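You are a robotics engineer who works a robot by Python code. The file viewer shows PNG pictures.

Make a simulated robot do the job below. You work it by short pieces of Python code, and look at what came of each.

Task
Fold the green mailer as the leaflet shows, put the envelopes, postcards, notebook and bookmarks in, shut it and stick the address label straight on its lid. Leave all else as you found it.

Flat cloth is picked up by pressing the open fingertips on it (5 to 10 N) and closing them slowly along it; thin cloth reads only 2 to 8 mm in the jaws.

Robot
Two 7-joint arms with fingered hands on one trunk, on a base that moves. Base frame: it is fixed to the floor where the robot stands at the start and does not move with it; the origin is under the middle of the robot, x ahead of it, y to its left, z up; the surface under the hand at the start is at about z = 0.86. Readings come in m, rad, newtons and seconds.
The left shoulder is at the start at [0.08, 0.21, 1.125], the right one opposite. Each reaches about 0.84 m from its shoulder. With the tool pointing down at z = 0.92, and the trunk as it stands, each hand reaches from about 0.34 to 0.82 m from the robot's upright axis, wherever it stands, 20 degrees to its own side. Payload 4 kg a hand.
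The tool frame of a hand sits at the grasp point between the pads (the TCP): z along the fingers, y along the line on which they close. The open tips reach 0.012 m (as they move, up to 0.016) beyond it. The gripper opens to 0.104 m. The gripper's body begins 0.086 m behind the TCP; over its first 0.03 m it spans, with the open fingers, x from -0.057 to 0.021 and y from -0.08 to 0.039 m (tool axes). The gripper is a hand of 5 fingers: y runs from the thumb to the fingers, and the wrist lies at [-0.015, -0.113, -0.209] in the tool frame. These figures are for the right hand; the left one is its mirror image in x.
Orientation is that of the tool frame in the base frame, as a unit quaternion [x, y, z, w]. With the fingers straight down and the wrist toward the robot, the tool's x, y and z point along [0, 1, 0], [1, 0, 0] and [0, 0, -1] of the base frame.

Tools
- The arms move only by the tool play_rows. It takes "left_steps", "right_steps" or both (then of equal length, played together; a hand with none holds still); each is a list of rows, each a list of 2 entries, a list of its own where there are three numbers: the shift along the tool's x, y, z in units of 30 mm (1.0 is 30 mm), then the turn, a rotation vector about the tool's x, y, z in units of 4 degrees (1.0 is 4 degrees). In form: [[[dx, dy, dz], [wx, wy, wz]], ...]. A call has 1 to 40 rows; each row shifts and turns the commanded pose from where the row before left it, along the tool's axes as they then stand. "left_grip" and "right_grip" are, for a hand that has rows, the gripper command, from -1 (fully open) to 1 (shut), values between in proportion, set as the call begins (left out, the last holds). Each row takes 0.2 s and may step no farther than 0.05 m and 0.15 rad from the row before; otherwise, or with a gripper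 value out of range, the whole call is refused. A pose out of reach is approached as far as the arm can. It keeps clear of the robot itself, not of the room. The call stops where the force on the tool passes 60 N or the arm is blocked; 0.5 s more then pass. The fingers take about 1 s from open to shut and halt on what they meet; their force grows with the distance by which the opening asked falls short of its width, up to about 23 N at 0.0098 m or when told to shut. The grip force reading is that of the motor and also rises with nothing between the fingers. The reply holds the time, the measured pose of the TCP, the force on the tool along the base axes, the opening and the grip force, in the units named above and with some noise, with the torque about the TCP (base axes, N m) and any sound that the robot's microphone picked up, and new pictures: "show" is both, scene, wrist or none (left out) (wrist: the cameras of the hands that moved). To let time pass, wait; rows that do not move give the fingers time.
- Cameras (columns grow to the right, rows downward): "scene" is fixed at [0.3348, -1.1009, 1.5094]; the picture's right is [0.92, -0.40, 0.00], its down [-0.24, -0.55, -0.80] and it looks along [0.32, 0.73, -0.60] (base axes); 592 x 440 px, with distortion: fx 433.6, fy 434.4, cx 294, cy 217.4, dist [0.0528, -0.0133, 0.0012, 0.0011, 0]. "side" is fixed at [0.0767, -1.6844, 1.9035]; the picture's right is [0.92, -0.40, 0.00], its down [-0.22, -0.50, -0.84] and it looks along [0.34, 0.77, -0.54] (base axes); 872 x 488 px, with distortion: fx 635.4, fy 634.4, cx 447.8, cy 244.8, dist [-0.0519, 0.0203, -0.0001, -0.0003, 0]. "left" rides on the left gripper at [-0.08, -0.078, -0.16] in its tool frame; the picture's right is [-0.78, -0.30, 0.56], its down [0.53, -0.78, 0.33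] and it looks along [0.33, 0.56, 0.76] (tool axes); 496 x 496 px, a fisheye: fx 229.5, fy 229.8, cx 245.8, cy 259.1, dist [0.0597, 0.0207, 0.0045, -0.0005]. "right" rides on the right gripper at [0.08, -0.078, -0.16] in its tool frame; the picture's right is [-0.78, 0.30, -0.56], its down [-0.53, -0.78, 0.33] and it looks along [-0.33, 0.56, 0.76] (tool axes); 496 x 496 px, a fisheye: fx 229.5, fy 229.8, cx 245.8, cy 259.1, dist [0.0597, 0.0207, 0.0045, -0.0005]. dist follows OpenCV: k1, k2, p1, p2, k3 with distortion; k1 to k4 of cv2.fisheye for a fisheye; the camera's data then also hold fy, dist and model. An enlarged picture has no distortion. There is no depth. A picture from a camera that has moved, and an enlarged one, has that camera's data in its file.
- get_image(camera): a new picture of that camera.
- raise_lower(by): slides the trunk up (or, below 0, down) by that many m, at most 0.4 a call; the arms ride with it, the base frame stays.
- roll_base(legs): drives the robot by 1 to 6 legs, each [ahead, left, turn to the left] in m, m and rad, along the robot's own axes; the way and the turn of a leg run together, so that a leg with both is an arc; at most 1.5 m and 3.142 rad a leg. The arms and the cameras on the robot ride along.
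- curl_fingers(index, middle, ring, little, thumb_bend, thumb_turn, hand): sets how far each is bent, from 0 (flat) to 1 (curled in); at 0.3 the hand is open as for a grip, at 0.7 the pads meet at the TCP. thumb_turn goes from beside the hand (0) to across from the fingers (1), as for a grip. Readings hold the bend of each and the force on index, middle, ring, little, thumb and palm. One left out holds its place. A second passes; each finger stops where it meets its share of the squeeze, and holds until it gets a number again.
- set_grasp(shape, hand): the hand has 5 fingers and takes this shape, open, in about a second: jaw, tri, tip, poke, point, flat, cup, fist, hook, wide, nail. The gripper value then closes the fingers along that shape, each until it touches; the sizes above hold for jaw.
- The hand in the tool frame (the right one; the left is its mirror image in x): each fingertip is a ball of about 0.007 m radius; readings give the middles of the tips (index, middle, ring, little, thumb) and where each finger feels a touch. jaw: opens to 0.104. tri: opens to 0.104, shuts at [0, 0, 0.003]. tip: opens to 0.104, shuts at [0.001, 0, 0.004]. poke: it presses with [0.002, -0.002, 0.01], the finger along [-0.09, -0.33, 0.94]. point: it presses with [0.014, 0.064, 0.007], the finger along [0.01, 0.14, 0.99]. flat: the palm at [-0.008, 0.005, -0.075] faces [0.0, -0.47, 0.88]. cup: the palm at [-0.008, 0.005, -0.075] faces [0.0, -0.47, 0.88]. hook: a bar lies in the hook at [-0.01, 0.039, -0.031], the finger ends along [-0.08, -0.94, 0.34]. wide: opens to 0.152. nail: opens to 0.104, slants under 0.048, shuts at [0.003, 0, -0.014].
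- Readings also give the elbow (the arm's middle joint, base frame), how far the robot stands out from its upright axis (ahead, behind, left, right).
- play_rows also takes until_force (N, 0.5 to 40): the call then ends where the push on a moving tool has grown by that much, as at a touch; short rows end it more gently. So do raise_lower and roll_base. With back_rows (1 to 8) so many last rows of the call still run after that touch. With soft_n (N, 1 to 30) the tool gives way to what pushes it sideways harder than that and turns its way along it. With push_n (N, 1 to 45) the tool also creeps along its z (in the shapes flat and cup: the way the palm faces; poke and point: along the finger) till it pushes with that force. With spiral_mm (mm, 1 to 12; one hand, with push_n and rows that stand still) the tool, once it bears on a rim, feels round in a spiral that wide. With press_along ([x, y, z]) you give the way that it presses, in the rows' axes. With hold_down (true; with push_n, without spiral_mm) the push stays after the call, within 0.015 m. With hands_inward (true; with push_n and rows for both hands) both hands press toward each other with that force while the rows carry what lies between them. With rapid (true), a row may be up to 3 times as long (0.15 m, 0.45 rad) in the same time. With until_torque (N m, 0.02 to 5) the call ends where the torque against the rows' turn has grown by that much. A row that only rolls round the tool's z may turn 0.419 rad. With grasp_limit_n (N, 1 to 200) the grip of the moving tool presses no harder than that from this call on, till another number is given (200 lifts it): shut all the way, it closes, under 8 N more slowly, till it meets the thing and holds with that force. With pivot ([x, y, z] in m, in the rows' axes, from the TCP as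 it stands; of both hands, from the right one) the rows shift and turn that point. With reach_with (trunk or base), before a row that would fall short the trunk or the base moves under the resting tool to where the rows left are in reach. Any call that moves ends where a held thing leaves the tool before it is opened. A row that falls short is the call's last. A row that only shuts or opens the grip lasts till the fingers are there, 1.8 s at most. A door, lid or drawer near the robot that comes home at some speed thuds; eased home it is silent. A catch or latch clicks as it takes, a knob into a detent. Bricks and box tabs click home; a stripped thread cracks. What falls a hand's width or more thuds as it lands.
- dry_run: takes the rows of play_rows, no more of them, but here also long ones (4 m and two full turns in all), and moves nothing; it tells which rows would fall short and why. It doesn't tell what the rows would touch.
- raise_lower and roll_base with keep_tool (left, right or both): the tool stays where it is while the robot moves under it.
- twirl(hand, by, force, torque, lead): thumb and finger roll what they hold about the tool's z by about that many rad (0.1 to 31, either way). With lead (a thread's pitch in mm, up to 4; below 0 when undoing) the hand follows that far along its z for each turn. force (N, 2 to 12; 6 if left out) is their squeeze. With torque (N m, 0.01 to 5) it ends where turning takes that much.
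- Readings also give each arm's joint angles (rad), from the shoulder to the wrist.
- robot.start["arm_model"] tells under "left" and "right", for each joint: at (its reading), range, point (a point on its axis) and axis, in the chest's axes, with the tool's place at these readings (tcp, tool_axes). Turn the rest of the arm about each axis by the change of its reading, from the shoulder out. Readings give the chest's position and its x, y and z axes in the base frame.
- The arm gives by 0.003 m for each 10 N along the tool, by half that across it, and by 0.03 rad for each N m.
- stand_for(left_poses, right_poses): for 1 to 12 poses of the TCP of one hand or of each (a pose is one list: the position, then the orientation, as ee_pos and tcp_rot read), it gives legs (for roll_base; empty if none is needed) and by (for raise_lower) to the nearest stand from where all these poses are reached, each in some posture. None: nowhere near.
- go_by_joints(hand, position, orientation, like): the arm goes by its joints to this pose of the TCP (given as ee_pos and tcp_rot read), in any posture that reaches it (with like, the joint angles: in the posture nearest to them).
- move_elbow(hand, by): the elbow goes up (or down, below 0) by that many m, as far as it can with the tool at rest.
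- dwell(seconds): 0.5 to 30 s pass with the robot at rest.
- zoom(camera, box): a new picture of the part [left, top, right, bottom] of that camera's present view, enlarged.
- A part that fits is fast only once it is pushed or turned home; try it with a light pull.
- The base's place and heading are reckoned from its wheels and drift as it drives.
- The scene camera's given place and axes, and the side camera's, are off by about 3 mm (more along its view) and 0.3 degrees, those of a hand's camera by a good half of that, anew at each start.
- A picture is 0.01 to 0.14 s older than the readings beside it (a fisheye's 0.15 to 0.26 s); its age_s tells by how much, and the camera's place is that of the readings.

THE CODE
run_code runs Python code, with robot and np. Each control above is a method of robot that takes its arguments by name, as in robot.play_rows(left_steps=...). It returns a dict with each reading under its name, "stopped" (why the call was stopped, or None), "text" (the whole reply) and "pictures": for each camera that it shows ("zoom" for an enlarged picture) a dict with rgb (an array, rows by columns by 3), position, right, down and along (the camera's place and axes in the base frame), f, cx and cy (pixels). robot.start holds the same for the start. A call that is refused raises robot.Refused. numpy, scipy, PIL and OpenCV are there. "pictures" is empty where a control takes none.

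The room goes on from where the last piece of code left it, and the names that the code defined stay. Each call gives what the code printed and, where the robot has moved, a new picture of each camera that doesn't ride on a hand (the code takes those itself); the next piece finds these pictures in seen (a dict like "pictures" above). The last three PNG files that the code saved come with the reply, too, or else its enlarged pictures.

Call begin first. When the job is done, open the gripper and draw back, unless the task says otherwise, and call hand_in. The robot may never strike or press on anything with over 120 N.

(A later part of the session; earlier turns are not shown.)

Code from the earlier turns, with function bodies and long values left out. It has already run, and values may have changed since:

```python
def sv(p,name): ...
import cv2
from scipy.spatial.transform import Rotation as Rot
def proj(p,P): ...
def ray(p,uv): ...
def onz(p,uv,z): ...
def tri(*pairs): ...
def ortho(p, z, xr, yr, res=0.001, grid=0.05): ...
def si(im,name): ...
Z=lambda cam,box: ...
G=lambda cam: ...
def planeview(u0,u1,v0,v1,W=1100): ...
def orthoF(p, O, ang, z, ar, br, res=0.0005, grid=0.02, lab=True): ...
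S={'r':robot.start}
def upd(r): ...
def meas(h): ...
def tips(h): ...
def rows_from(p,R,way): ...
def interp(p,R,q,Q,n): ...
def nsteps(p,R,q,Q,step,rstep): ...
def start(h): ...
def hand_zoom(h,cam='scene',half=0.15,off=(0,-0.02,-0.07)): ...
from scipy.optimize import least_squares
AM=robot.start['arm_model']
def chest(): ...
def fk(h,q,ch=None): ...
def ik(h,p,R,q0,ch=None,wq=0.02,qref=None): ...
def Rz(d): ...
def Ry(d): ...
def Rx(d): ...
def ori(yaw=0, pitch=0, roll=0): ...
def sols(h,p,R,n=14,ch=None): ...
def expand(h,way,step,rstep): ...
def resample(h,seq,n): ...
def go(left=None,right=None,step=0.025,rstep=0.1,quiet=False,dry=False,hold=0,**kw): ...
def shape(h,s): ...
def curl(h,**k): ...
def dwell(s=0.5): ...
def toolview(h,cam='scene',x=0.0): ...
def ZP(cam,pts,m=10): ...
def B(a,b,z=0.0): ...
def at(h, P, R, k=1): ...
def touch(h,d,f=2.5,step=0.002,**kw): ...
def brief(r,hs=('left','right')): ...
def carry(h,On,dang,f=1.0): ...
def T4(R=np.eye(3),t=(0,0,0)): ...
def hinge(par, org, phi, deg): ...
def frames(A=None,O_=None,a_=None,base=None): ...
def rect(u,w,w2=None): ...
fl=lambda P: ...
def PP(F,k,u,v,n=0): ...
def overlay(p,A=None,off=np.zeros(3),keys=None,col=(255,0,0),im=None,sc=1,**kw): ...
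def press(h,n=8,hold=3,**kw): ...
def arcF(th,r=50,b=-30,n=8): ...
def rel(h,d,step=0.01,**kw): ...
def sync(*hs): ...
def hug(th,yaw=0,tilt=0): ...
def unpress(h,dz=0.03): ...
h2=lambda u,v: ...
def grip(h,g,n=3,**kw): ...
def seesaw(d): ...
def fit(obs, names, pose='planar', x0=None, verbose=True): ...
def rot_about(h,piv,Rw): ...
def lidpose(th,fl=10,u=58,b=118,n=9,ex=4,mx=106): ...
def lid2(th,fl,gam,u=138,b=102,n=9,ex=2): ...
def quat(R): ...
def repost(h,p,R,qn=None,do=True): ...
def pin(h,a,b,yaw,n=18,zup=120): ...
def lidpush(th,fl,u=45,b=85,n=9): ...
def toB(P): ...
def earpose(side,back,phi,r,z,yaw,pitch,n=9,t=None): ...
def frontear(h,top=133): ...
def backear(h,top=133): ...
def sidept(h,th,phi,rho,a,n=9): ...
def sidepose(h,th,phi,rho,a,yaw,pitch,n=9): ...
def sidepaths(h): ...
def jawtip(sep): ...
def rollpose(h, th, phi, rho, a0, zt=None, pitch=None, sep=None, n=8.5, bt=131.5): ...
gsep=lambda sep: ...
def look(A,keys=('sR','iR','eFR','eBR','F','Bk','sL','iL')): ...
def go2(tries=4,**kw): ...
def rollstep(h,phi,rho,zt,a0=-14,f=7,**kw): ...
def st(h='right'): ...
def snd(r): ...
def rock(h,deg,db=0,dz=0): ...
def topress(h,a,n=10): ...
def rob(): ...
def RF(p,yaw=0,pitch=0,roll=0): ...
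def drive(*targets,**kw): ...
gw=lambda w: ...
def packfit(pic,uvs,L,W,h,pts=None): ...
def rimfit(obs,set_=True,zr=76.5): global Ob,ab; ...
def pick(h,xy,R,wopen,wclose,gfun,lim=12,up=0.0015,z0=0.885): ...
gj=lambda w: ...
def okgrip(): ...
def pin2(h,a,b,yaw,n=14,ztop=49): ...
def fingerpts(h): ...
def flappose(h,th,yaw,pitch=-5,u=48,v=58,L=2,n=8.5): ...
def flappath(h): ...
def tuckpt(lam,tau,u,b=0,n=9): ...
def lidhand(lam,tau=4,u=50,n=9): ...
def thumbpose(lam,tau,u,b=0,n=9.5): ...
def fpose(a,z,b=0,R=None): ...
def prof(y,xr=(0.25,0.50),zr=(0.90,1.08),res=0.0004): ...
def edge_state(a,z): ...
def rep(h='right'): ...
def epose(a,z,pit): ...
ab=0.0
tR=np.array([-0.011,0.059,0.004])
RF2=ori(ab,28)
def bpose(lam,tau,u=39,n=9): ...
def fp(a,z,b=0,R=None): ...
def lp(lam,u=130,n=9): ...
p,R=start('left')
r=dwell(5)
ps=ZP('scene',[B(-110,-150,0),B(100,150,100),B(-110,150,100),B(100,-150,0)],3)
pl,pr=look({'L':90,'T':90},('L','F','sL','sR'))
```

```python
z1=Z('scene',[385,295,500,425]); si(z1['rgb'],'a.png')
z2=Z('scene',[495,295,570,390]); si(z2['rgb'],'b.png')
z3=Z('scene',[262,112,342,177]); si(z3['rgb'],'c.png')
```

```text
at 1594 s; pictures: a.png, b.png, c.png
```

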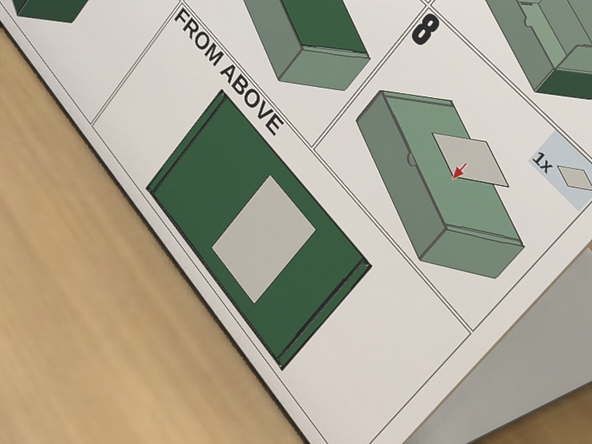

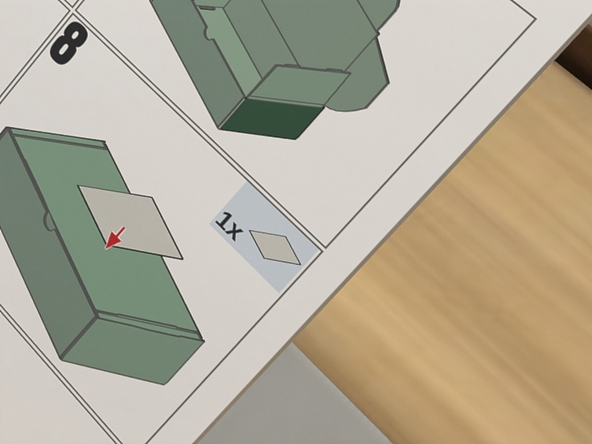

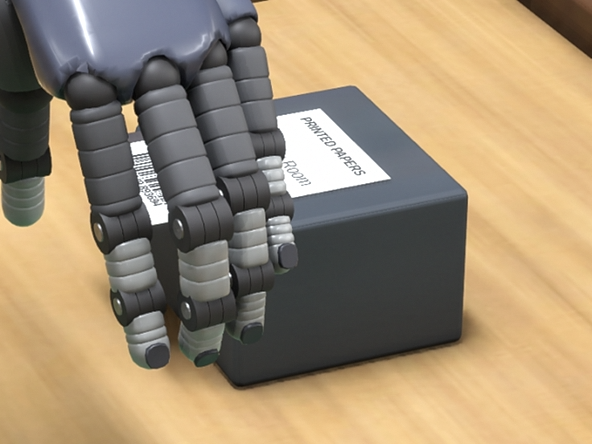

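```python
Hm=cv2.getPerspectiveTransform(np.float32([(222,90),(371,266),(282,369),(147,188)]),np.float32([(79.5,122.5),(79.5,-122.5),(-79.5,-122.5),(-79.5,122.5)]))
Lq=cv2.perspectiveTransform(np.float32([[(270,175),(316,230),(254,304),(212,248)]]),Hm)[0]; print(Lq.round(1),Lq.mean(0))
print(S['r']['left_joint angles'],S['r']['left_elbow'],S['r']['chest position'],rob())
tg=(np.array([0.62,-0.06,1.04]),ori(-20,15))
go(left=[(np.array([0.63,-0.20,1.06]),ori(-70,5)),tg],dry=True)
```

```text
[[ 57.1  17.7]
 [ 57.4 -57.6]
 [-58.6 -57.4]
 [-58.1  17.1]] [ -0.5608959 -20.066242 ]
[0.201, 1.377, -1.042, 0.744, 1.613, -1.428, -1.054] [0.4028, 0.0166, 1.1635] [0.0312, -0.2567, 1.2329] (array([ 0.0296, -0.2594,  0.    ]), np.float64(-1.776169164905552))
every row is in reach
left fingertips at the last pose, as now bent (base frame): [[0.67, -0.084, 1.052], [0.678, -0.069, 1.052], [0.683, -0.053, 1.056], [0.68, -0.035, 1.073], [0.566, -0.04, 1.023]]
at 1596 s; pictures: scene, side
```

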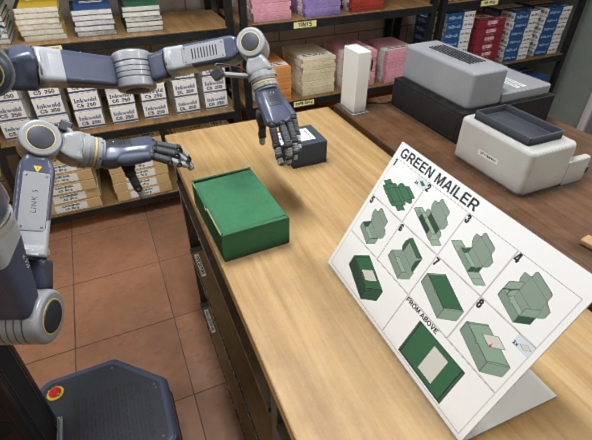

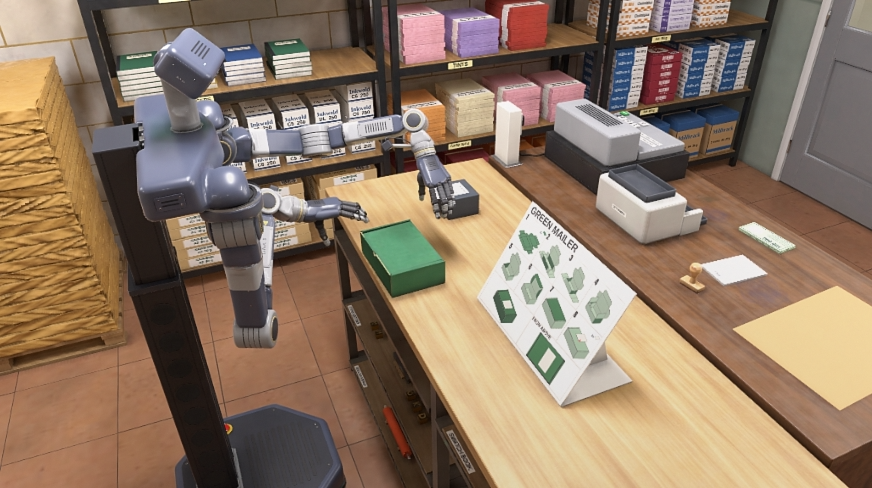

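```python
r=go2(left=[(np.array([0.63,-0.20,1.06]),ori(-70,5)),(np.array([0.66,0.02,1.03]),ori(-25,10))],step=0.02,until_force=4,hold=2)
p1=G('left'); si(cv2.resize(p1['rgb'],None,fx=2,fy=2,interpolation=cv2.INTER_CUBIC),'l.png')
zz=ZP('left',[(0.72,-0.10,0.86),(0.90,0.06,0.95),(0.72,0.06,0.86),(0.90,-0.10,0.95),(0.72,0.06,0.95),(0.72,-0.10,0.95)],8); z1=zz; si(zz['rgb'],'a.png')
z3=Z('scene',[255,112,342,177]); si(z3['rgb'],'c.png')
```

```text
t=1610.4 stopped=
 left p=[0.6586, 0.0212, 1.0304] F=[-0.11, -0.12, 0.13] w=0.0976 ff=[0.1, 0.0, 0.0, 0.0, 0.0, 0.1] err=[-1.4, 1.2, 0.4] mm 0.3 deg
at 1612 s; pictures: scene, side, l.png, a.png, c.png
```

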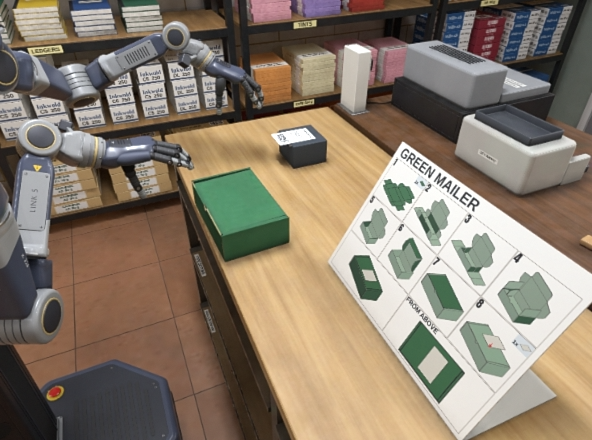

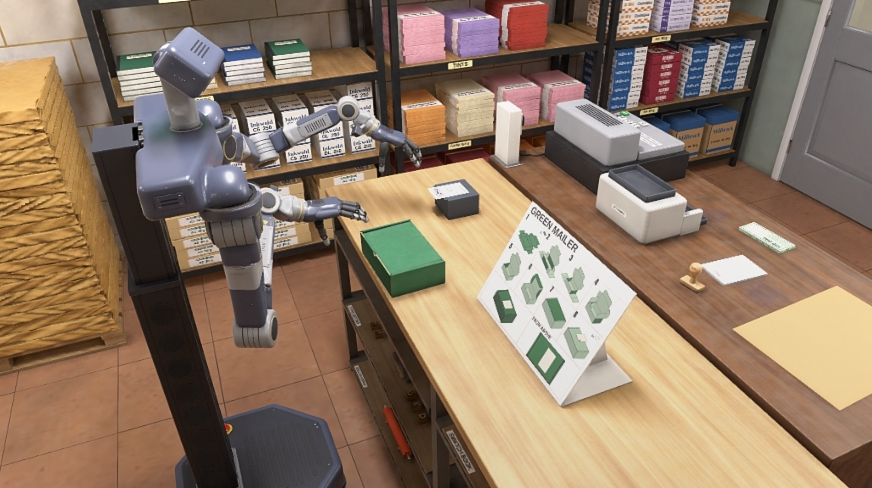

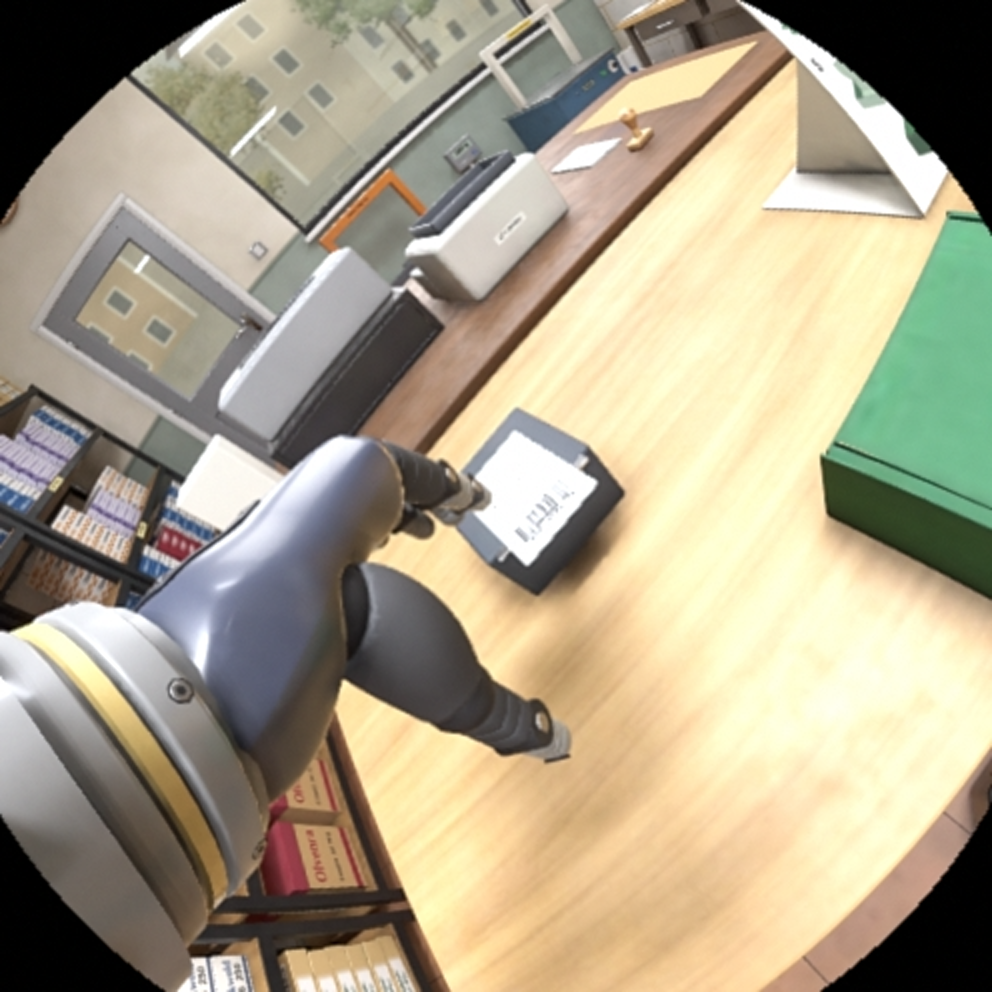

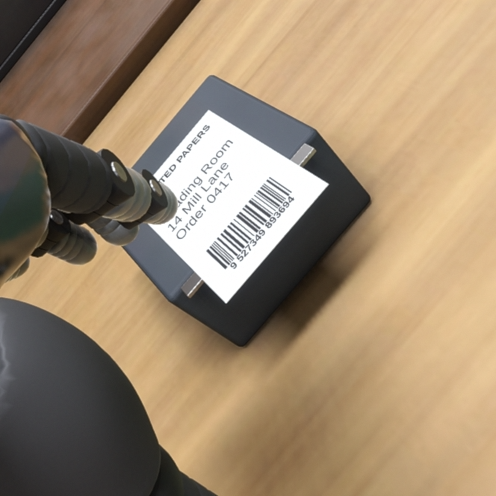

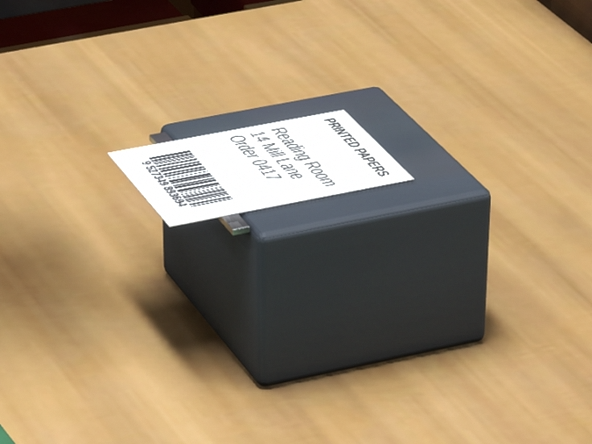

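```python
BX=[(0.72,-0.09,0.90),(0.88,0.05,0.95),(0.72,0.05,0.90),(0.88,-0.09,0.95),(0.72,0.05,0.95),(0.72,-0.09,0.95)]
r=go2(left=[(np.array([0.70,0.13,1.03]),ori(-35,5))],step=0.02,until_force=4,hold=3,quiet=True); dwell(0.5)
z2=ZP('left',BX,8); si(z2['rgb'],'a.png')
r=go2(left=[(np.array([0.66,0.08,0.97]),ori(-5,35))],step=0.02,until_force=4,hold=3,quiet=True); dwell(0.5)
z3=ZP('left',BX,8); si(z3['rgb'],'b.png')
print(z1['position'],z2['position'],z3['position'])
```

```text
[ 0.5301 -0.008   1.1737] [0.5788 0.1167 1.1821] [0.4973 0.0148 1.0582]
at 1625 s; pictures: scene, side, a.png, b.png
```

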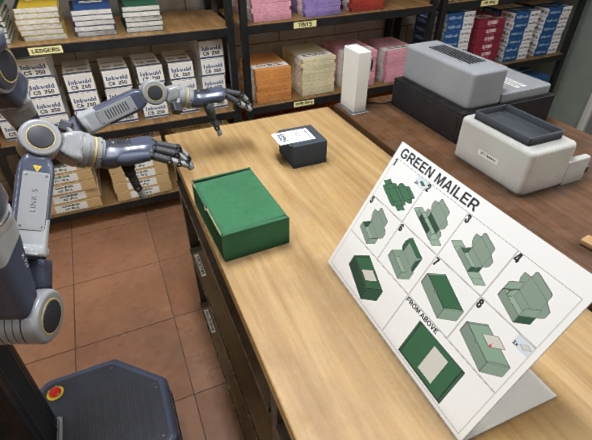

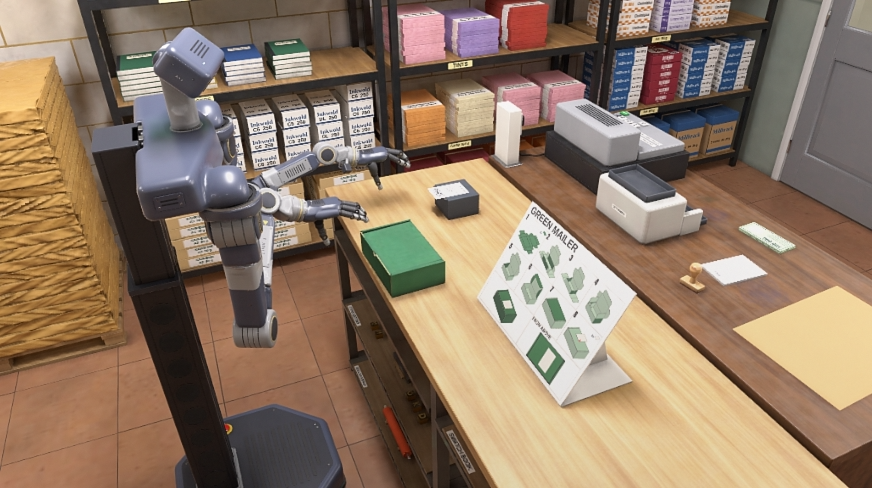

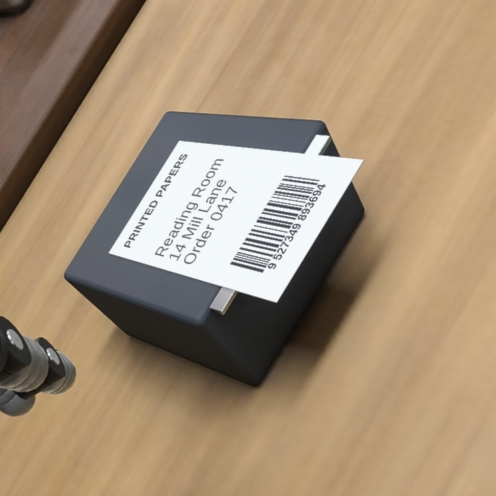

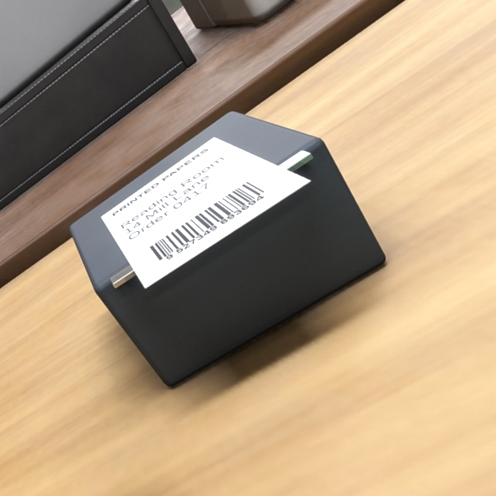

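```python
NR,e1=tri((z1,(328.5,184)),(z2,(363,159.5)),(z3,(311,180.5)))
NL,e2=tri((z1,(226,304)),(z2,(276.5,302.5)),(z3,(145,288.5)))
FR_,e3=tri((z1,(208,110)),(z2,(178.5,141)),(z3,(215.5,137)))
FL_,e4=tri((z2,(109,252)),(z3,(101,216.5)))
barL,e5=tri((z1,(190,297)),(z2,(223,313)),(z3,(116,285)))
barR,e6=tri((z1,(315,150)),(z2,(330,136.5)),(z3,(312,154)))
for n,P,e in (('NR',NR,e1),('NL',NL,e2),('FR',FR_,e3),('FL',FL_,e4),('barL',barL,e5),('barR',barR,e6)): print(n,P.round(4),np.round(np.array(e)*1000,1))
print(np.linalg.norm(NR-NL),np.linalg.norm(FR_-FL_),np.linalg.norm(NR-FR_),np.linalg.norm(NL-FL_))
d=(FR_+FL_-NR-NL); print('yaw',np.degrees(np.arctan2(d[1],d[0])))
d=(NL+FL_-NR-FR_); print('yaw',np.degrees(np.arctan2(d[1],d[0]))-90)
print([ (j['range']) for j in robot.start['arm_model']['left']['joints']] if 'joints' in robot.start['arm_model']['left'] else robot.start['arm_model']['left'])
```

```text
NR [ 0.7419 -0.0664  0.9356] [0.9 0.9 0.3]
NL [0.7447 0.0098 0.9359] [0.8 1.  0.4]
FR [ 0.8559 -0.072   0.9353] [0.7 0.8 0.1]
FL [0.8579 0.0038 0.9368] [0.6 0.6]
barL [0.7695 0.0196 0.9335] [1.  0.8 0.2]
barR [ 0.765  -0.0792  0.9341] [1.2 1.1 0.2]
0.07621925813319558 0.0759333029385772 0.11415299651771796 0.11340383569091841
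yaw -2.9208889532814606
yaw -1.8510263521408206
{'at': [-0.66096, 1.2034, 0.40038, 1.6345, -0.67492, -2.01498, -0.15656], 'range': [[-1.8675, 1.8675], [-1.15192, 2.16421], [-2.56563, 2.56563], [0.03491, 2.56563], [-2.86234, 2.86234], [-2.00713, 2.00713], [-3.00197, 3.00197]], 'point': [[0.0767, 0.2115, 0.07], [0.0769, 0.2114, 0.0], [0.1433, 0.1598, -0.032], [0.2882, 0.0373, -0.1241], [0.3161, 0.0623, -0.0335], [0.4079, 0.0913, 0.1464], [0.4503, 0.0912, 0.0907]], 'axis': [[-0.0028, 0.0013, 1.0], [-0.6138, -0.7894, -0.0007], [-0.7377, 0.5733, 0.3565], [-0.4557, -0.8125, 0.3636], [-0.4501, -0.1421, -0.8816], [0.1241, -0.9876, 0.0958], [-0.6051, 0.0012, 0.7962]], 'slides': [False, False, False, False, False, False, False], 'tcp': [0.5222, 0.0759, -0.0623], 'tool_axes': [[0.0, 1.0, -0.0015], [1.0, 0.0, 0.0041], [0.0041, -0.0015, -1.0]]}
at 1625 s; pictures: none, as the robot has not moved
```

```python
lyaw=-2.6
Nc=(NR+NL)/2; ld=Rz(lyaw)@np.array([1.,0,0])
Pp=Nc+0.011*ld
Rup=np.array([[0,0,1.],[-1,0,0],[0,-1,0]])  # columns: x=(0,-1,0), y=(0,0,-1), z=(1,0,0)
def palmup(yaw,tilt): return Rz(yaw)@Ry(tilt)@Rup
print(palmup(0,20).round(2))
rng=np.random.default_rng(0); rg=np.array(AM['left']['range'])
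def allik(h,p,R,n=40):
    out=[]
    for i in range(n):
        q0=rng.uniform(rg[:,0],rg[:,1])*0.8
        q,e,er=ik(h,p,R,q0,wq=0.002)
        if e<0.002 and er<0.01:
            m=np.minimum(q-np.array(AM[h]['range'])[:,0],np.array(AM[h]['range'])[:,1]-q).min()
            out.append((m,q))
    out.sort(key=lambda t:-t[0]); return out
for name,p,R in (('up',Pp,palmup(lyaw,0)),('up10',Pp,palmup(lyaw,10)),('upLid',B(-40,-20,115),palmup(0,22)),('tb',Pp,ori(lyaw,62)),('tbLid',B(-40,-20,115),ori(0,68))):
    o=allik('left',p,R,30); print(name,len(o))
    for m,q in o[:4]: print('  ',round(m,2),q.round(2),np.round(fk('left',q)[2][3],2),np.round(fk('left',q)[2][5],2))
```

```text
[[ 0.   -0.34  0.94]
 [-1.    0.    0.  ]
 [ 0.   -0.94 -0.34]]
up 30
   0.95 [-0.62  1.08  1.6   1.22 -0.31 -0.76  2.05] [ 0.31 -0.22  1.09] [ 0.54 -0.03  1.05]
   0.83 [-0.61  1.18  1.74  1.22 -0.35 -0.73  1.91] [ 0.33 -0.23  1.12] [ 0.54 -0.03  1.05]
   0.66 [-0.58  1.3   1.9   1.22 -0.39 -0.68  1.73] [ 0.34 -0.23  1.16] [ 0.54 -0.03  1.05]
   0.61 [ 0.73  0.96 -1.42  1.22  0.37 -0.71 -2.39] [0.29 0.13 1.06] [ 0.54 -0.03  1.05]
up10 26
   0.79 [-0.57  1.21  1.62  1.18 -0.66 -0.85  2.21] [ 0.34 -0.22  1.13] [ 0.57 -0.04  1.08]
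   0.58 [-0.55  1.01  1.31  1.18 -0.5  -0.96  2.42] [ 0.32 -0.2   1.07] [ 0.57 -0.04  1.08]
   0.53 [-0.54  1.39  1.89  1.18  2.34  0.73 -1.13] [ 0.36 -0.22  1.19] [ 0.57 -0.04  1.08]
   0.52 [-0.49  1.49  2.04  1.18 -0.88 -0.65  1.9 ] [ 0.37 -0.21  1.22] [ 0.57 -0.04  1.08]
upLid 25
   0.59 [ 0.05  1.55 -1.84  1.74  0.97 -1.42 -1.3 ] [ 0.41 -0.02  1.24] [ 0.35 -0.3   1.16]
   0.56 [ 0.06  1.53 -1.82  1.74 -2.2   1.45  1.82] [ 0.41 -0.02  1.23] [ 0.35 -0.3   1.16]
   0.45 [ 0.09  1.38 -1.7   1.74 -2.31  1.56  1.73] [ 0.41 -0.01  1.18] [ 0.35 -0.3   1.16]
   0.37 [ 0.1   1.26 -1.6   1.74 -2.42  1.64  1.64] [ 0.4  -0.01  1.15] [ 0.35 -0.3   1.16]
tb 21
   0.98 [-0.23  0.47  0.64  1.02 -1.09  0.45  0.81] [ 0.23 -0.09  0.96] [ 0.52 -0.    0.93]
   0.98 [-0.25  0.48  0.68  1.02 -1.12  0.46  0.82] [ 0.23 -0.09  0.96] [ 0.52 -0.    0.93]
   0.98 [-0.36  0.53  0.9   1.02 -1.3   0.53  0.88] [ 0.24 -0.12  0.97] [ 0.52 -0.    0.93]
   0.98 [ 0.    0.43  0.23  1.02 -0.73  0.36  0.64] [ 0.22 -0.06  0.95] [ 0.52 -0.    0.93]
tbLid 21
   0.99 [ 0.22 -0.07 -1.11  1.57  1.17  0.96 -1.35] [ 0.08 -0.04  0.94] [ 0.27 -0.27  0.95]
   0.99 [-0.32 -0.03 -0.62  1.57  1.22  1.   -1.36] [ 0.09 -0.03  0.94] [ 0.27 -0.27  0.95]
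   0.99 [-0.52 -0.03 -0.43  1.57  1.23  1.   -1.37] [ 0.1  -0.03  0.94] [ 0.27 -0.27  0.95]
   0.99 [-0.54 -0.03 -0.41  1.57  1.23  1.   -1.37] [ 0.1  -0.03  0.94] [ 0.27 -0.27  0.95]
at 1625 s; pictures: none, as the robot has not moved
```

```python
r=go2(left=[(np.array([0.62,0.06,1.08]),ori(-30,25))],step=0.02,until_force=4,quiet=True)
for s in ('tip','tri'):
    r=shape('left',s); print(s,r['left_bend'],r['left_fingertips'])
    r=grip('left',gj(24),n=5); print(r['left_bend'],r['left_fingertips'])
print(S['r']['left_joint angles'])
repost('left',[0.64,-0.02,1.08],palmup(lyaw,10),qn=[0.7,1.1,-1.4,1.6,0.5,-1.0,-2.2],do=False)
```

```text
tip [0.3, 0.92, 0.93, 0.92, 0.34, 0.97] [[0.0007, 0.058, 0.0023], [0.0099, -0.0027, -0.045], [0.0259, -0.0073, -0.0529], [0.0376, -0.0104, -0.0554], [0.0001, -0.0583, 0.0019]]
t=1635.5 stopped=
 left p=[0.6193, 0.0602, 1.0801] F=[-0.04, 0.07, 0.12] w=0.0233 ff=[0.0, 0.0, 0.1, 0.0, 0.0, 0.0] err=[-0.7, 0.2, 0.1] mm 0.1 deg
[0.61, 0.93, 0.95, 0.96, 0.61, 1.0] [[0.0005, 0.0173, 0.0034], [0.0088, -0.0036, -0.0472], [0.025, -0.0071, -0.0549], [0.0362, -0.0078, -0.063], [-0.0007, -0.0199, 0.0025]]
tri [0.32, 0.33, 0.95, 0.96, 0.33, 0.98] [[-0.0081, 0.0582, 0.0036], [0.0095, 0.0552, 0.0045], [0.025, -0.0071, -0.0549], [0.0362, -0.0078, -0.063], [-0.0001, -0.059, 0.0021]]
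t=1639.1 stopped=
 left p=[0.6193, 0.0601, 1.0801] F=[-0.01, 0.11, 0.19] w=0.0245 ff=[0.0, 0.0, 0.1, 0.0, 0.1, 0.1] err=[-0.7, 0.1, 0.1] mm 0.1 deg
[0.61, 0.61, 0.95, 0.96, 0.61, 1.0] [[-0.0089, 0.0192, 0.0039], [0.0092, 0.019, 0.0043], [0.025, -0.0071, -0.0549], [0.0362, -0.0078, -0.063], [-0.0001, -0.021, 0.0033]]
[1.19, 1.038, -0.963, 1.52, 1.424, -1.084, -0.504]
left [ 0.96  1.26 -1.35  1.81  0.8  -1.3  -2.39] 0.0 swing [ 0.62 -0.02  1.06] [0.64 0.06 1.08]
at 1639 s; pictures: scene, side
```

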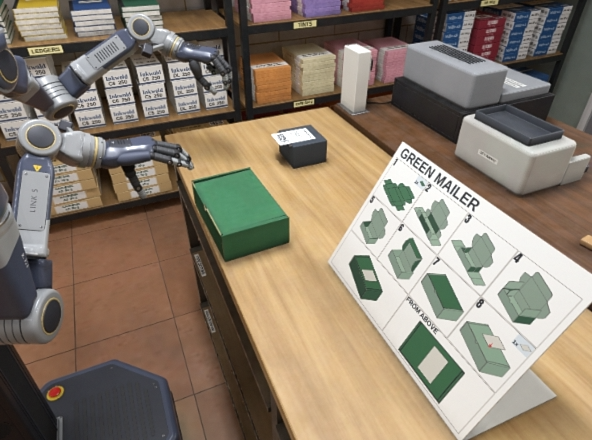

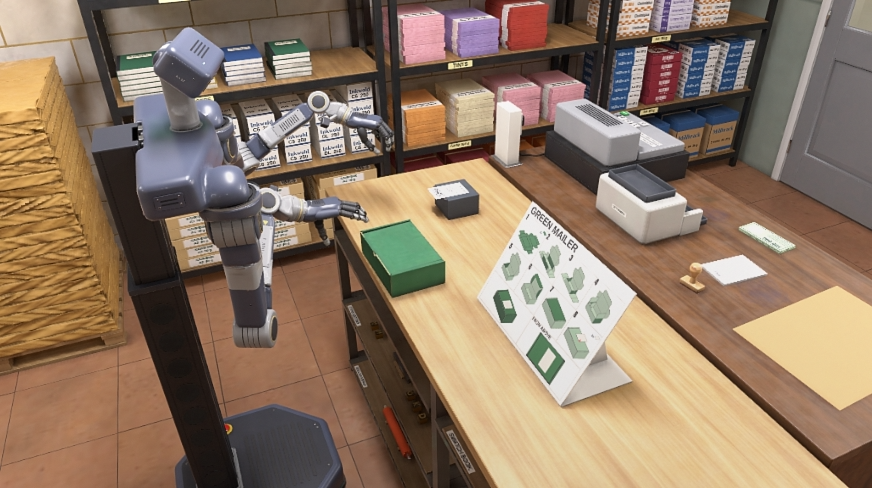

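```python
repost('left',[0.64,-0.02,1.08],palmup(lyaw,10),qn=[0.7,1.1,-1.4,1.6,0.5,-1.0,-2.2],do=True)
RU=palmup(lyaw,0)
go(left=[(Pp-0.06*ld+[0,0,0.03],RU),(Pp-0.05*ld,RU),(Pp,RU)],dry=True)
r=go2(left=[(Pp-0.06*ld+[0,0,0.03],RU),(Pp-0.045*ld,RU)],step=0.012,until_force=3,hold=3)
print(r['left_joint angles'],r['left_elbow'],np.round(tips('left'),4))
p1=G('left'); im=cv2.resize(p1['rgb'],None,fx=2,fy=2,interpolation=cv2.INTER_CUBIC)
for P in (NR,NL,FR_,FL_): cv2.circle(im,tuple(np.round((proj(p1,P)+0.5)*2-0.5).astype(int).tolist()),3,(255,0,0),1)
si(im,'l.png')
z=Z('scene',[225,100,342,187]); si(z['rgb'],'c.png')
```

```text
left [ 0.96  1.26 -1.35  1.81  0.8  -1.3  -2.39] 0.0 swing [ 0.62 -0.02  1.06] [0.64 0.06 1.08]
None [0.972, 1.26, -1.342, 1.819, 0.803, -1.295, -2.391] [0.6392, -0.0217, 1.0802]
every row is in reach
left fingertips at the last pose, as now bent (base frame): [[0.759, -0.018, 0.916], [0.758, -0.036, 0.916], [0.699, -0.049, 0.942], [0.691, -0.06, 0.943], [0.758, -0.027, 0.955]]
t=1651.2 stopped=
 left p=[0.7092, -0.0251, 0.9338] F=[-0.09, -0.2, 0.26] w=0.0246 ff=[0.0, 0.1, 0.1, 0.0, 0.1, 0.0] err=[-0.1, 1.7, -1.9] mm 0.6 deg
[0.887, 0.941, -1.545, 1.433, 0.318, -0.775, -2.313] [0.258, 0.1472, 1.06] [[ 0.7133 -0.0164  0.9145]
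 [ 0.7129 -0.0345  0.9148]
 [ 0.6534 -0.0477  0.9415]
 [ 0.6448 -0.0586  0.9423]
 [ 0.7127 -0.0251  0.9548]]
at 1652 s; pictures: scene, side, l.png, c.png
```

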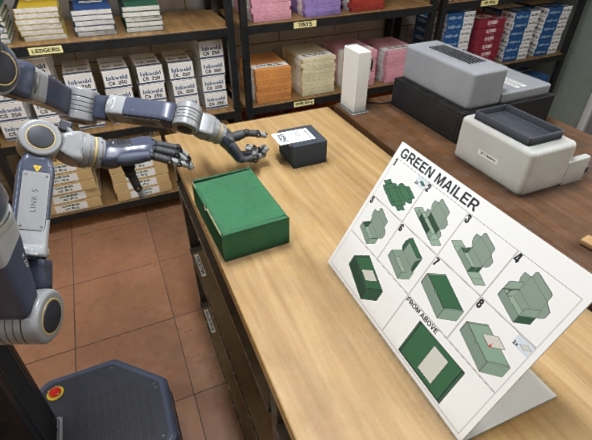

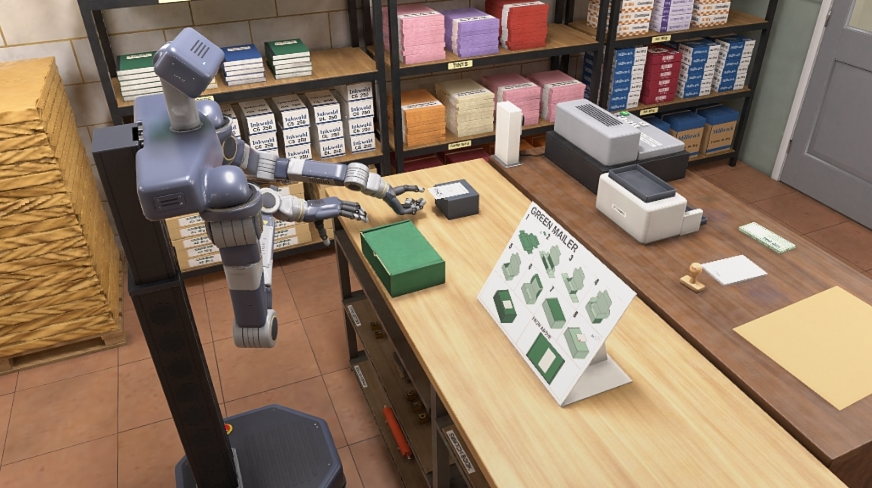

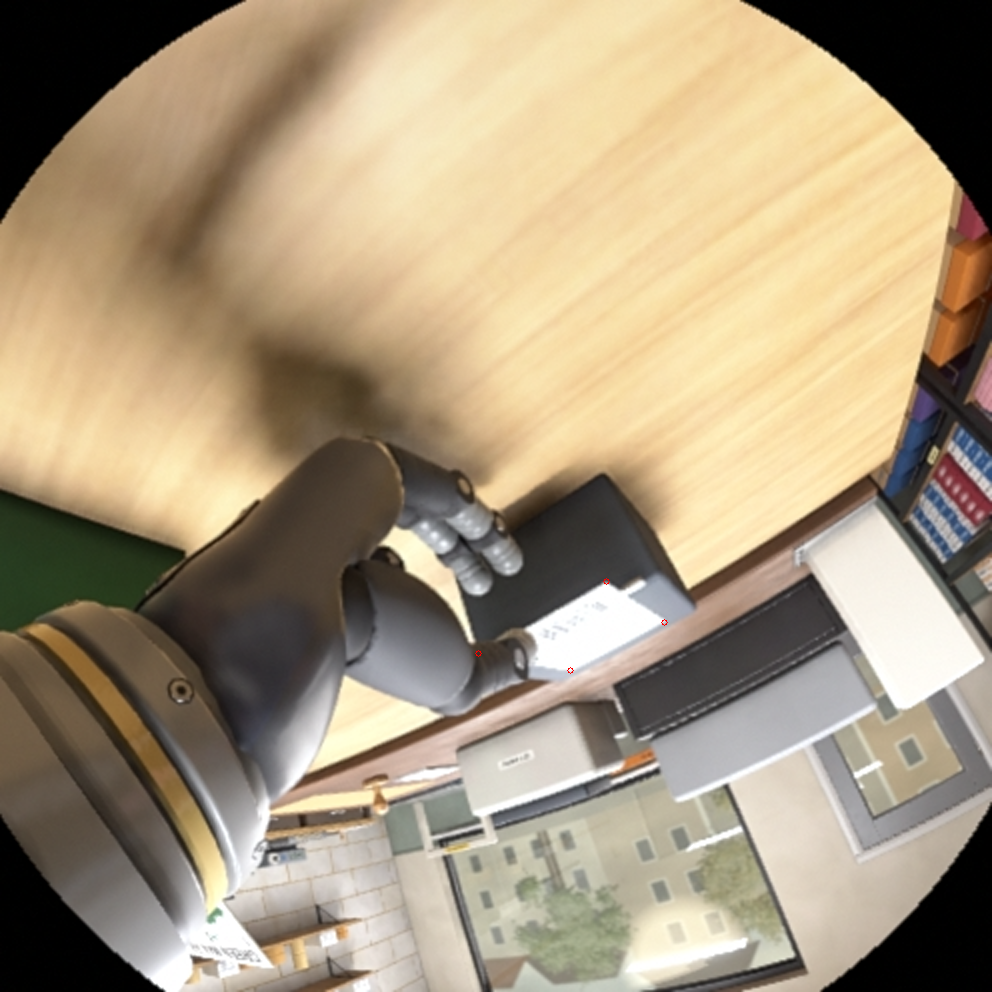

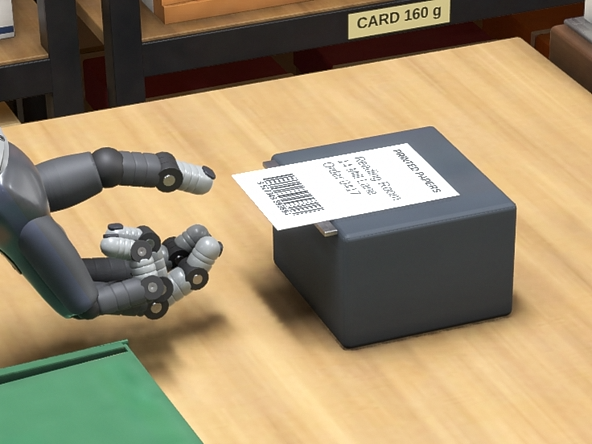

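```python
Pp=Nc+0.0095*ld; Pp[2]=0.9353
sync('left')
r=go2(left=[(Pp-0.02*ld,RU)],step=0.005,until_force=2,hold=2,quiet=True); sync('left')
r=go2(left=[(Pp,RU)],step=0.002,until_force=1.5,hold=3)
print(Pp,np.round(tips('left'),4))
z=Z('scene',[245,105,335,172]); si(z['rgb'],'b.png')
if not r['stopped']:
    r=grip('left',1,n=10,grasp_limit_n=7); print(np.round(tips('left'),4),r['left_gripper_force']); print(snd(r))
z=Z('scene',[245,105,335,172]); si(z['rgb'],'c.png')
```

```text
t=1658.4 stopped=
 left p=[0.7525, -0.0312, 0.9356] F=[-0.18, 0.12, -0.02] w=0.0246 ff=[0.0, 0.0, 0.1, 0.0, 0.1, 0.0] err=[-0.3, -2.5, 0.3] mm 0.4 deg
[ 0.75276209 -0.02873824  0.9353    ] [[ 0.7569 -0.0225  0.9164]
 [ 0.7564 -0.0406  0.9166]
 [ 0.6964 -0.0534  0.9424]
 [ 0.6877 -0.0641  0.9431]
 [ 0.7557 -0.0312  0.9566]]
t=1661.7 stopped=
 left p=[0.7525, -0.0312, 0.9356] F=[0.06, 0.09, -0.19] w=0.0000 ff=[1.9, 3.4, 0.0, 0.0, 5.5, 0.0] err=[-0.3, -2.5, 0.3] mm 0.4 deg touch=[[-0.0085, 0.0009, 0.0038], [0.0072, -0.0003, 0.0035], None, None, [0.0005, 0.0001, 0.0034]]
[[ 0.7558 -0.0225  0.9296]
 [ 0.7564 -0.04    0.9306]
 [ 0.6851 -0.0523  0.9389]
 [ 0.6806 -0.0642  0.9409]
 [ 0.7562 -0.0312  0.942 ]] 7.5
[]
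at 1662 s; pictures: scene, side, b.png, c.png
```

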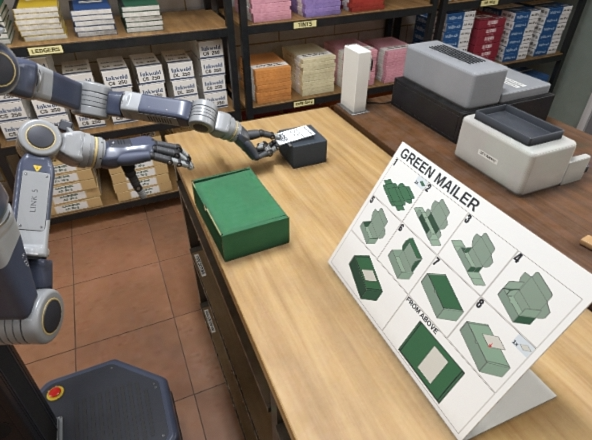

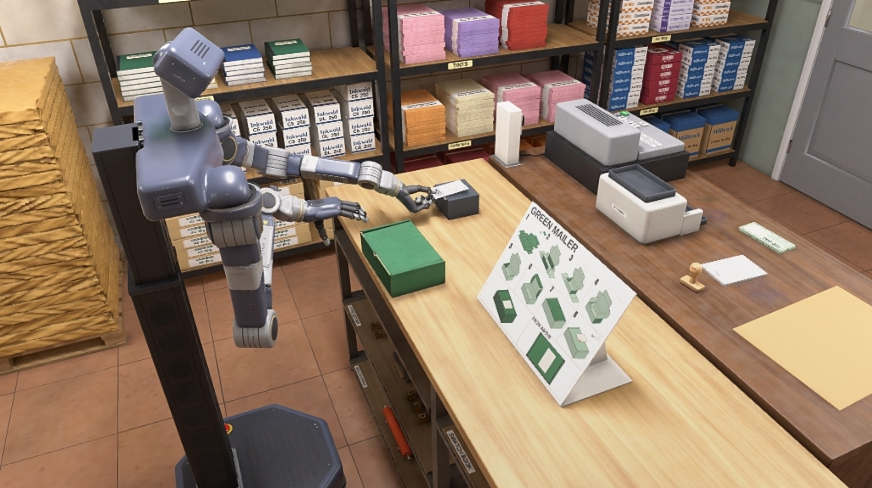

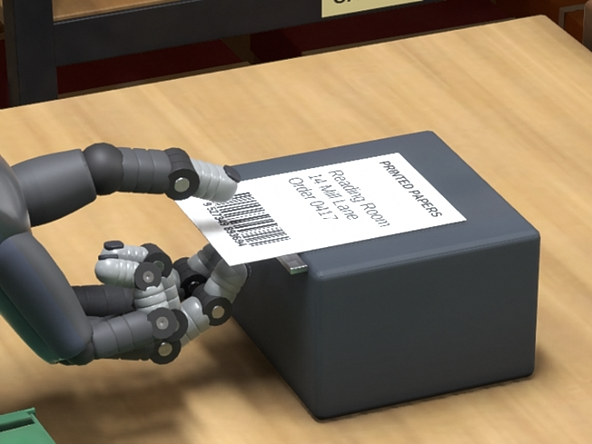

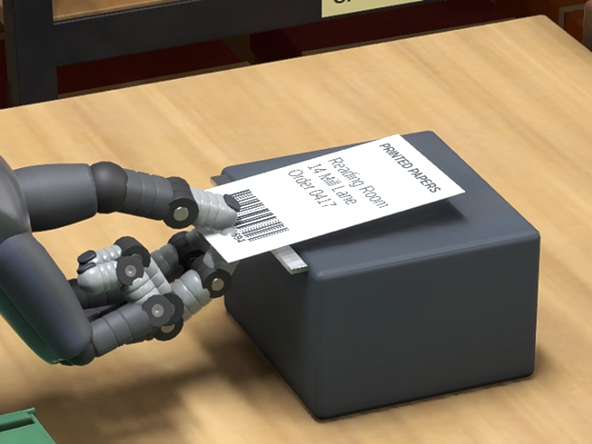

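```python
sync('left'); p,R=start('left')
r=go2(left=[(p+[-0.004,0,0.008],R)],step=0.002,until_force=2,hold=1)
r=go2(left=[(p+[-0.03,0,0.04],R),(p+[-0.12,-0.02,0.08],R)],step=0.008,until_force=3,hold=3)
print(r['left_fingertips'])
def lab_pts(pose=None,T=None):
    p,R=meas('left') if pose is None else pose
    return np.array([p+R@c for c in T])
T0=np.array([[-0.041,0,-0.0095],[0.035,0,-0.0095],[0.035,-0.012,0.104],[-0.041,-0.012,0.104]])  # NL,NR,FR,FL
za=ZP('left',lab_pts(T=T0),14); si(za['rgb'],'a.png')
zb=ZP('right',lab_pts(T=T0),14); si(zb['rgb'],'b.png')
zc=ZP('scene',lab_pts(T=T0),22); si(zc['rgb'],'c.png')
```

```text
t=1665.2 stopped=
 left p=[0.7483, -0.0297, 0.9448] F=[0.2, -0.8, -0.5] w=0.0000 ff=[2.4, 3.4, 0.0, 0.0, 5.8, 0.0] err=[-0.2, 1.5, 1.2] mm 0.2 deg touch=[[-0.0091, 0.001, 0.0036], [0.0088, -0.0003, 0.0026], None, None, [-0.0005, -0.0004, 0.0029]]
t=1671.7 stopped=
 left p=[0.6321, -0.0513, 1.017] F=[-0.05, 0.26, 0.45] w=0.0000 ff=[2.1, 3.3, 0.0, 0.0, 5.4, 0.1] err=[-0.4, -0.1, 1.4] mm 0.1 deg touch=[[-0.0097, 0.0018, 0.0024], [0.0083, -0.0012, 0.0031], None, None, [0.001, 0.0005, 0.003]]
[[-0.0083, 0.0075, 0.0032], [0.0084, 0.0045, 0.0045], [0.0245, -0.0036, -0.0662], [0.0371, -0.0062, -0.0708], [0.0004, -0.0061, 0.0024]]
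at 1673 s; pictures: scene, side, a.png, b.png, c.png
```

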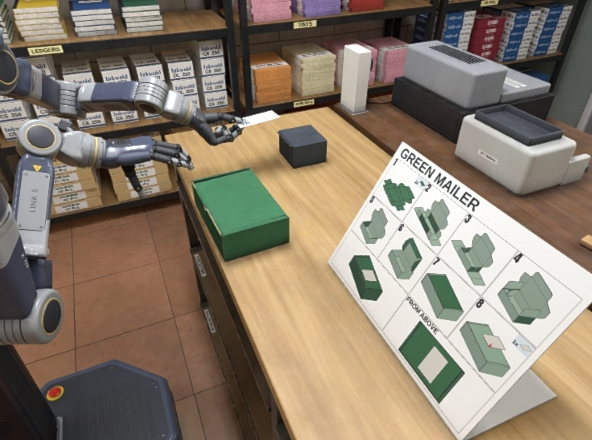

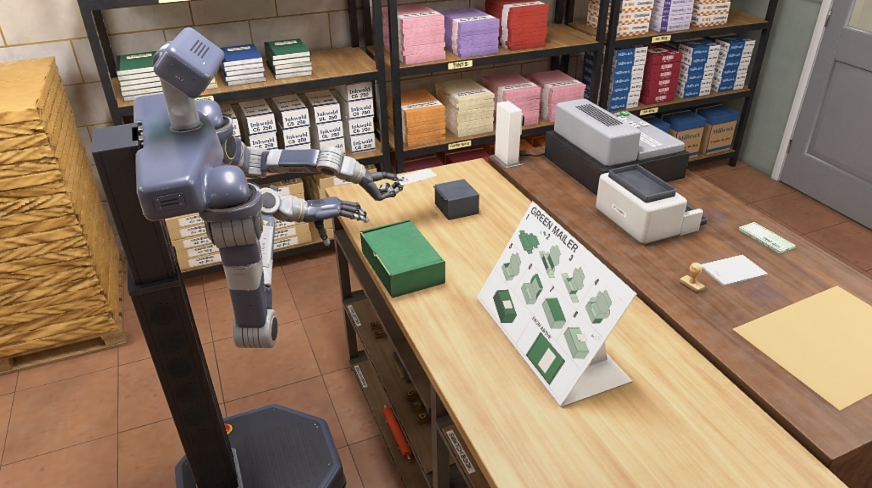

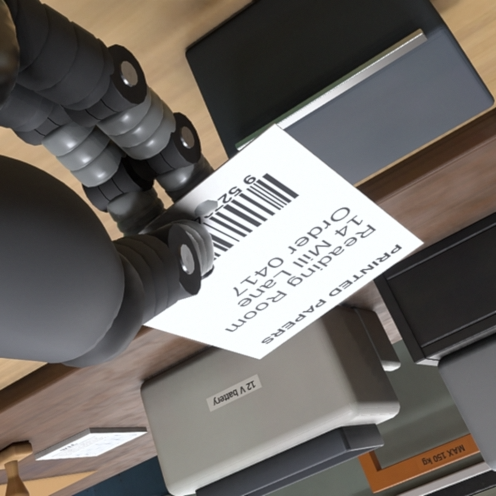

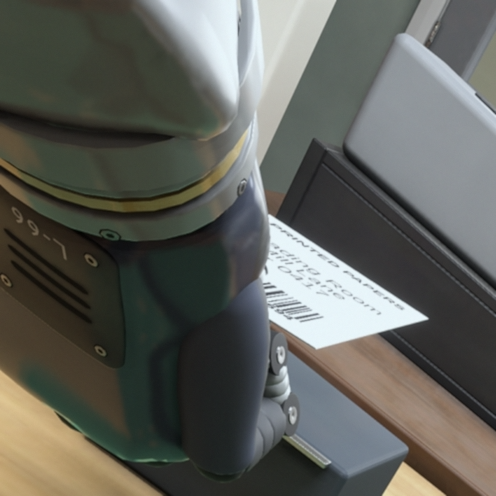

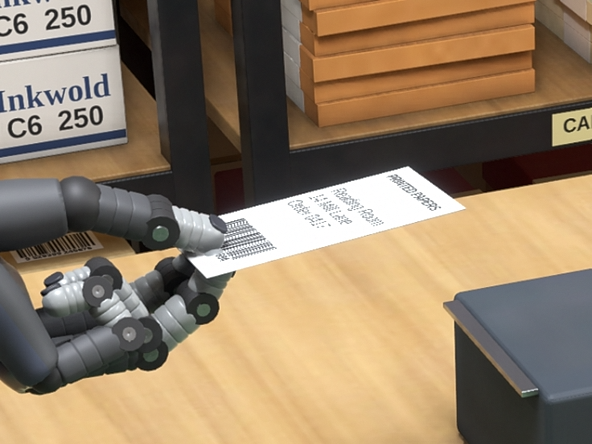

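```python
LW,LL=0.076,0.114
LC={'NL':(-LL/2,LW/2,0),'NR':(-LL/2,-LW/2,0),'FR':(LL/2,-LW/2,0),'FL':(LL/2,LW/2,0)}
def labfit(obs,x0,prior=None):
    def f(x):
        Rl=Rot.from_euler('ZYX',x[3:],degrees=True).as_matrix(); e=[]
        for pic,D,w in obs:
            for k,uv in D.items():
                P=x[:3]/1000+Rl@np.array(LC[k]); dist=np.linalg.norm(P-pic['position'])
                e+=list((proj(pic,P)-uv)/pic['f']*dist*1000*w)
        if prior is not None: e+=list(prior(x,Rl))
        return np.array(e)
    s=least_squares(f,x0); print('label',s.x.round(1),'res mm',s.fun.round(1))
    return s.x[:3]/1000,Rot.from_euler('ZYX',s.x[3:],degrees=True).as_matrix()
p,R=meas('left')
pr_=lambda x,Rl:[ (Rl[:,2]@(p+R@[0,0,0.003]-x[:3]/1000))*1000*1.0 ]
c0=np.r_[(p+R@[0,0,0.047])*1000,-2,-7,-8]
Lc,LR=labfit([(za,{'NL':(278,124),'FL':(424,243),'FR':(259,359),'NR':(143.5,324)},1)],c0,pr_)
print('tool',(R.T@(Lc-p)*1000).round(1))
Lc,LR=labfit([(za,{'NL':(278,124),'FL':(424,243),'FR':(259,359),'NR':(143.5,324)},1),(zb,{'FR':(429,318),'NR':(316,349)},0.5)],c0,pr_)
tL=R.T@(Lc-p); RLt=R.T@LR; print('tool',(tL*1000).round(1)); print('hand rpy',Rot.from_matrix(R@Rup.T).as_euler('ZYX',degrees=True))
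def labpose(far,yaw,tilt,roll=0):
    # left tool pose so that the label's far-edge middle is at far
    Rl=Rz(yaw)@Ry(tilt)@Rx(roll); Rt=Rl@RLt.T; c=np.array(far)-Rl@[LL/2,0,0]
    return (c-Rt@tL,Rt)
for tilt in (18,24):
    P,Rt=labpose(B(57,-20,78),ab,tilt); print(tilt,toB(P),[toB(P+Rt@np.array(q)).tolist() for q in ((0,0.031,-0.012),(0,0.046,-0.035),(0.04,0.046,-0.04),(0,0.04,-0.08))])
    go(left=[labpose(B(57,60,140),ab,10),labpose(B(57,-20,120),ab,tilt),(P,Rt)],dry=True)
print(meas('right')[0],S['r']['right_elbow'])
```

```text
label [ 704.3  -55.8 1019.5   -6.4   -3.3  -16.3] res mm [ 7.7  2.6 -5.1 -2.8  6.5  2.3 -8.8 -1.9  0.4]
tool [ 0.9 -2.1 72.4]
label [ 698.5  -53.  1020.2   -6.1   -3.7  -14.7] res mm [  7.6   0.4  -2.9  -3.4   5.9   1.  -10.9  -4.1   5.1   0.6   4.   -4.5
  -0.4]
tool [-1.6 -2.8 66.5]
hand rpy [-2.86421812 -0.34355892  0.00858908]
18 [-60.4 -25.5 115.9] [[-82.6, -18.4, 92.1], [-109.4, -16.2, 86.7], [-115.1, -55.1, 77.9], [-149.3, -20.8, 107.7]]
left hand would fall short: row 7, 8, 9, 10, 11, 12, 13, 14, 15 (row 7: the arm would meet the other arm; short by 0.017 m and 0.035 rad; the last pose is in reach with the trunk moved by -0.05 m; with reach_with the robot looks for a place from which the rows are in reach)
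left fingertips at the last pose, as now bent (base frame): [[0.484, -0.284, 0.971], [0.485, -0.302, 0.969], [0.422, -0.324, 0.996], [0.418, -0.337, 0.997], [0.487, -0.296, 0.981]]
24 [-55.8 -25.5 127.9] [[-80.3, -18.4, 106.6], [-107.5, -16.2, 104.0], [-114.1, -55.1, 95.9], [-145.1, -20.8, 129.1]]
left hand would fall short: row 7, 8, 9, 10, 11, 12, 13, 14, 15 (row 7: the arm would meet the other arm; short by 0.017 m and 0.035 rad; another posture of the arm reaches the last pose; with reach_with the robot looks for a place from which the rows are in reach)
left fingertips at the last pose, as now bent (base frame): [[0.488, -0.284, 0.983], [0.489, -0.302, 0.981], [0.43, -0.324, 1.015], [0.426, -0.337, 1.016], [0.492, -0.296, 0.993]]
[ 0.3898 -0.2593  1.0243] [0.1019, -0.4572, 0.9312]
at 1675 s; pictures: scene, side
```

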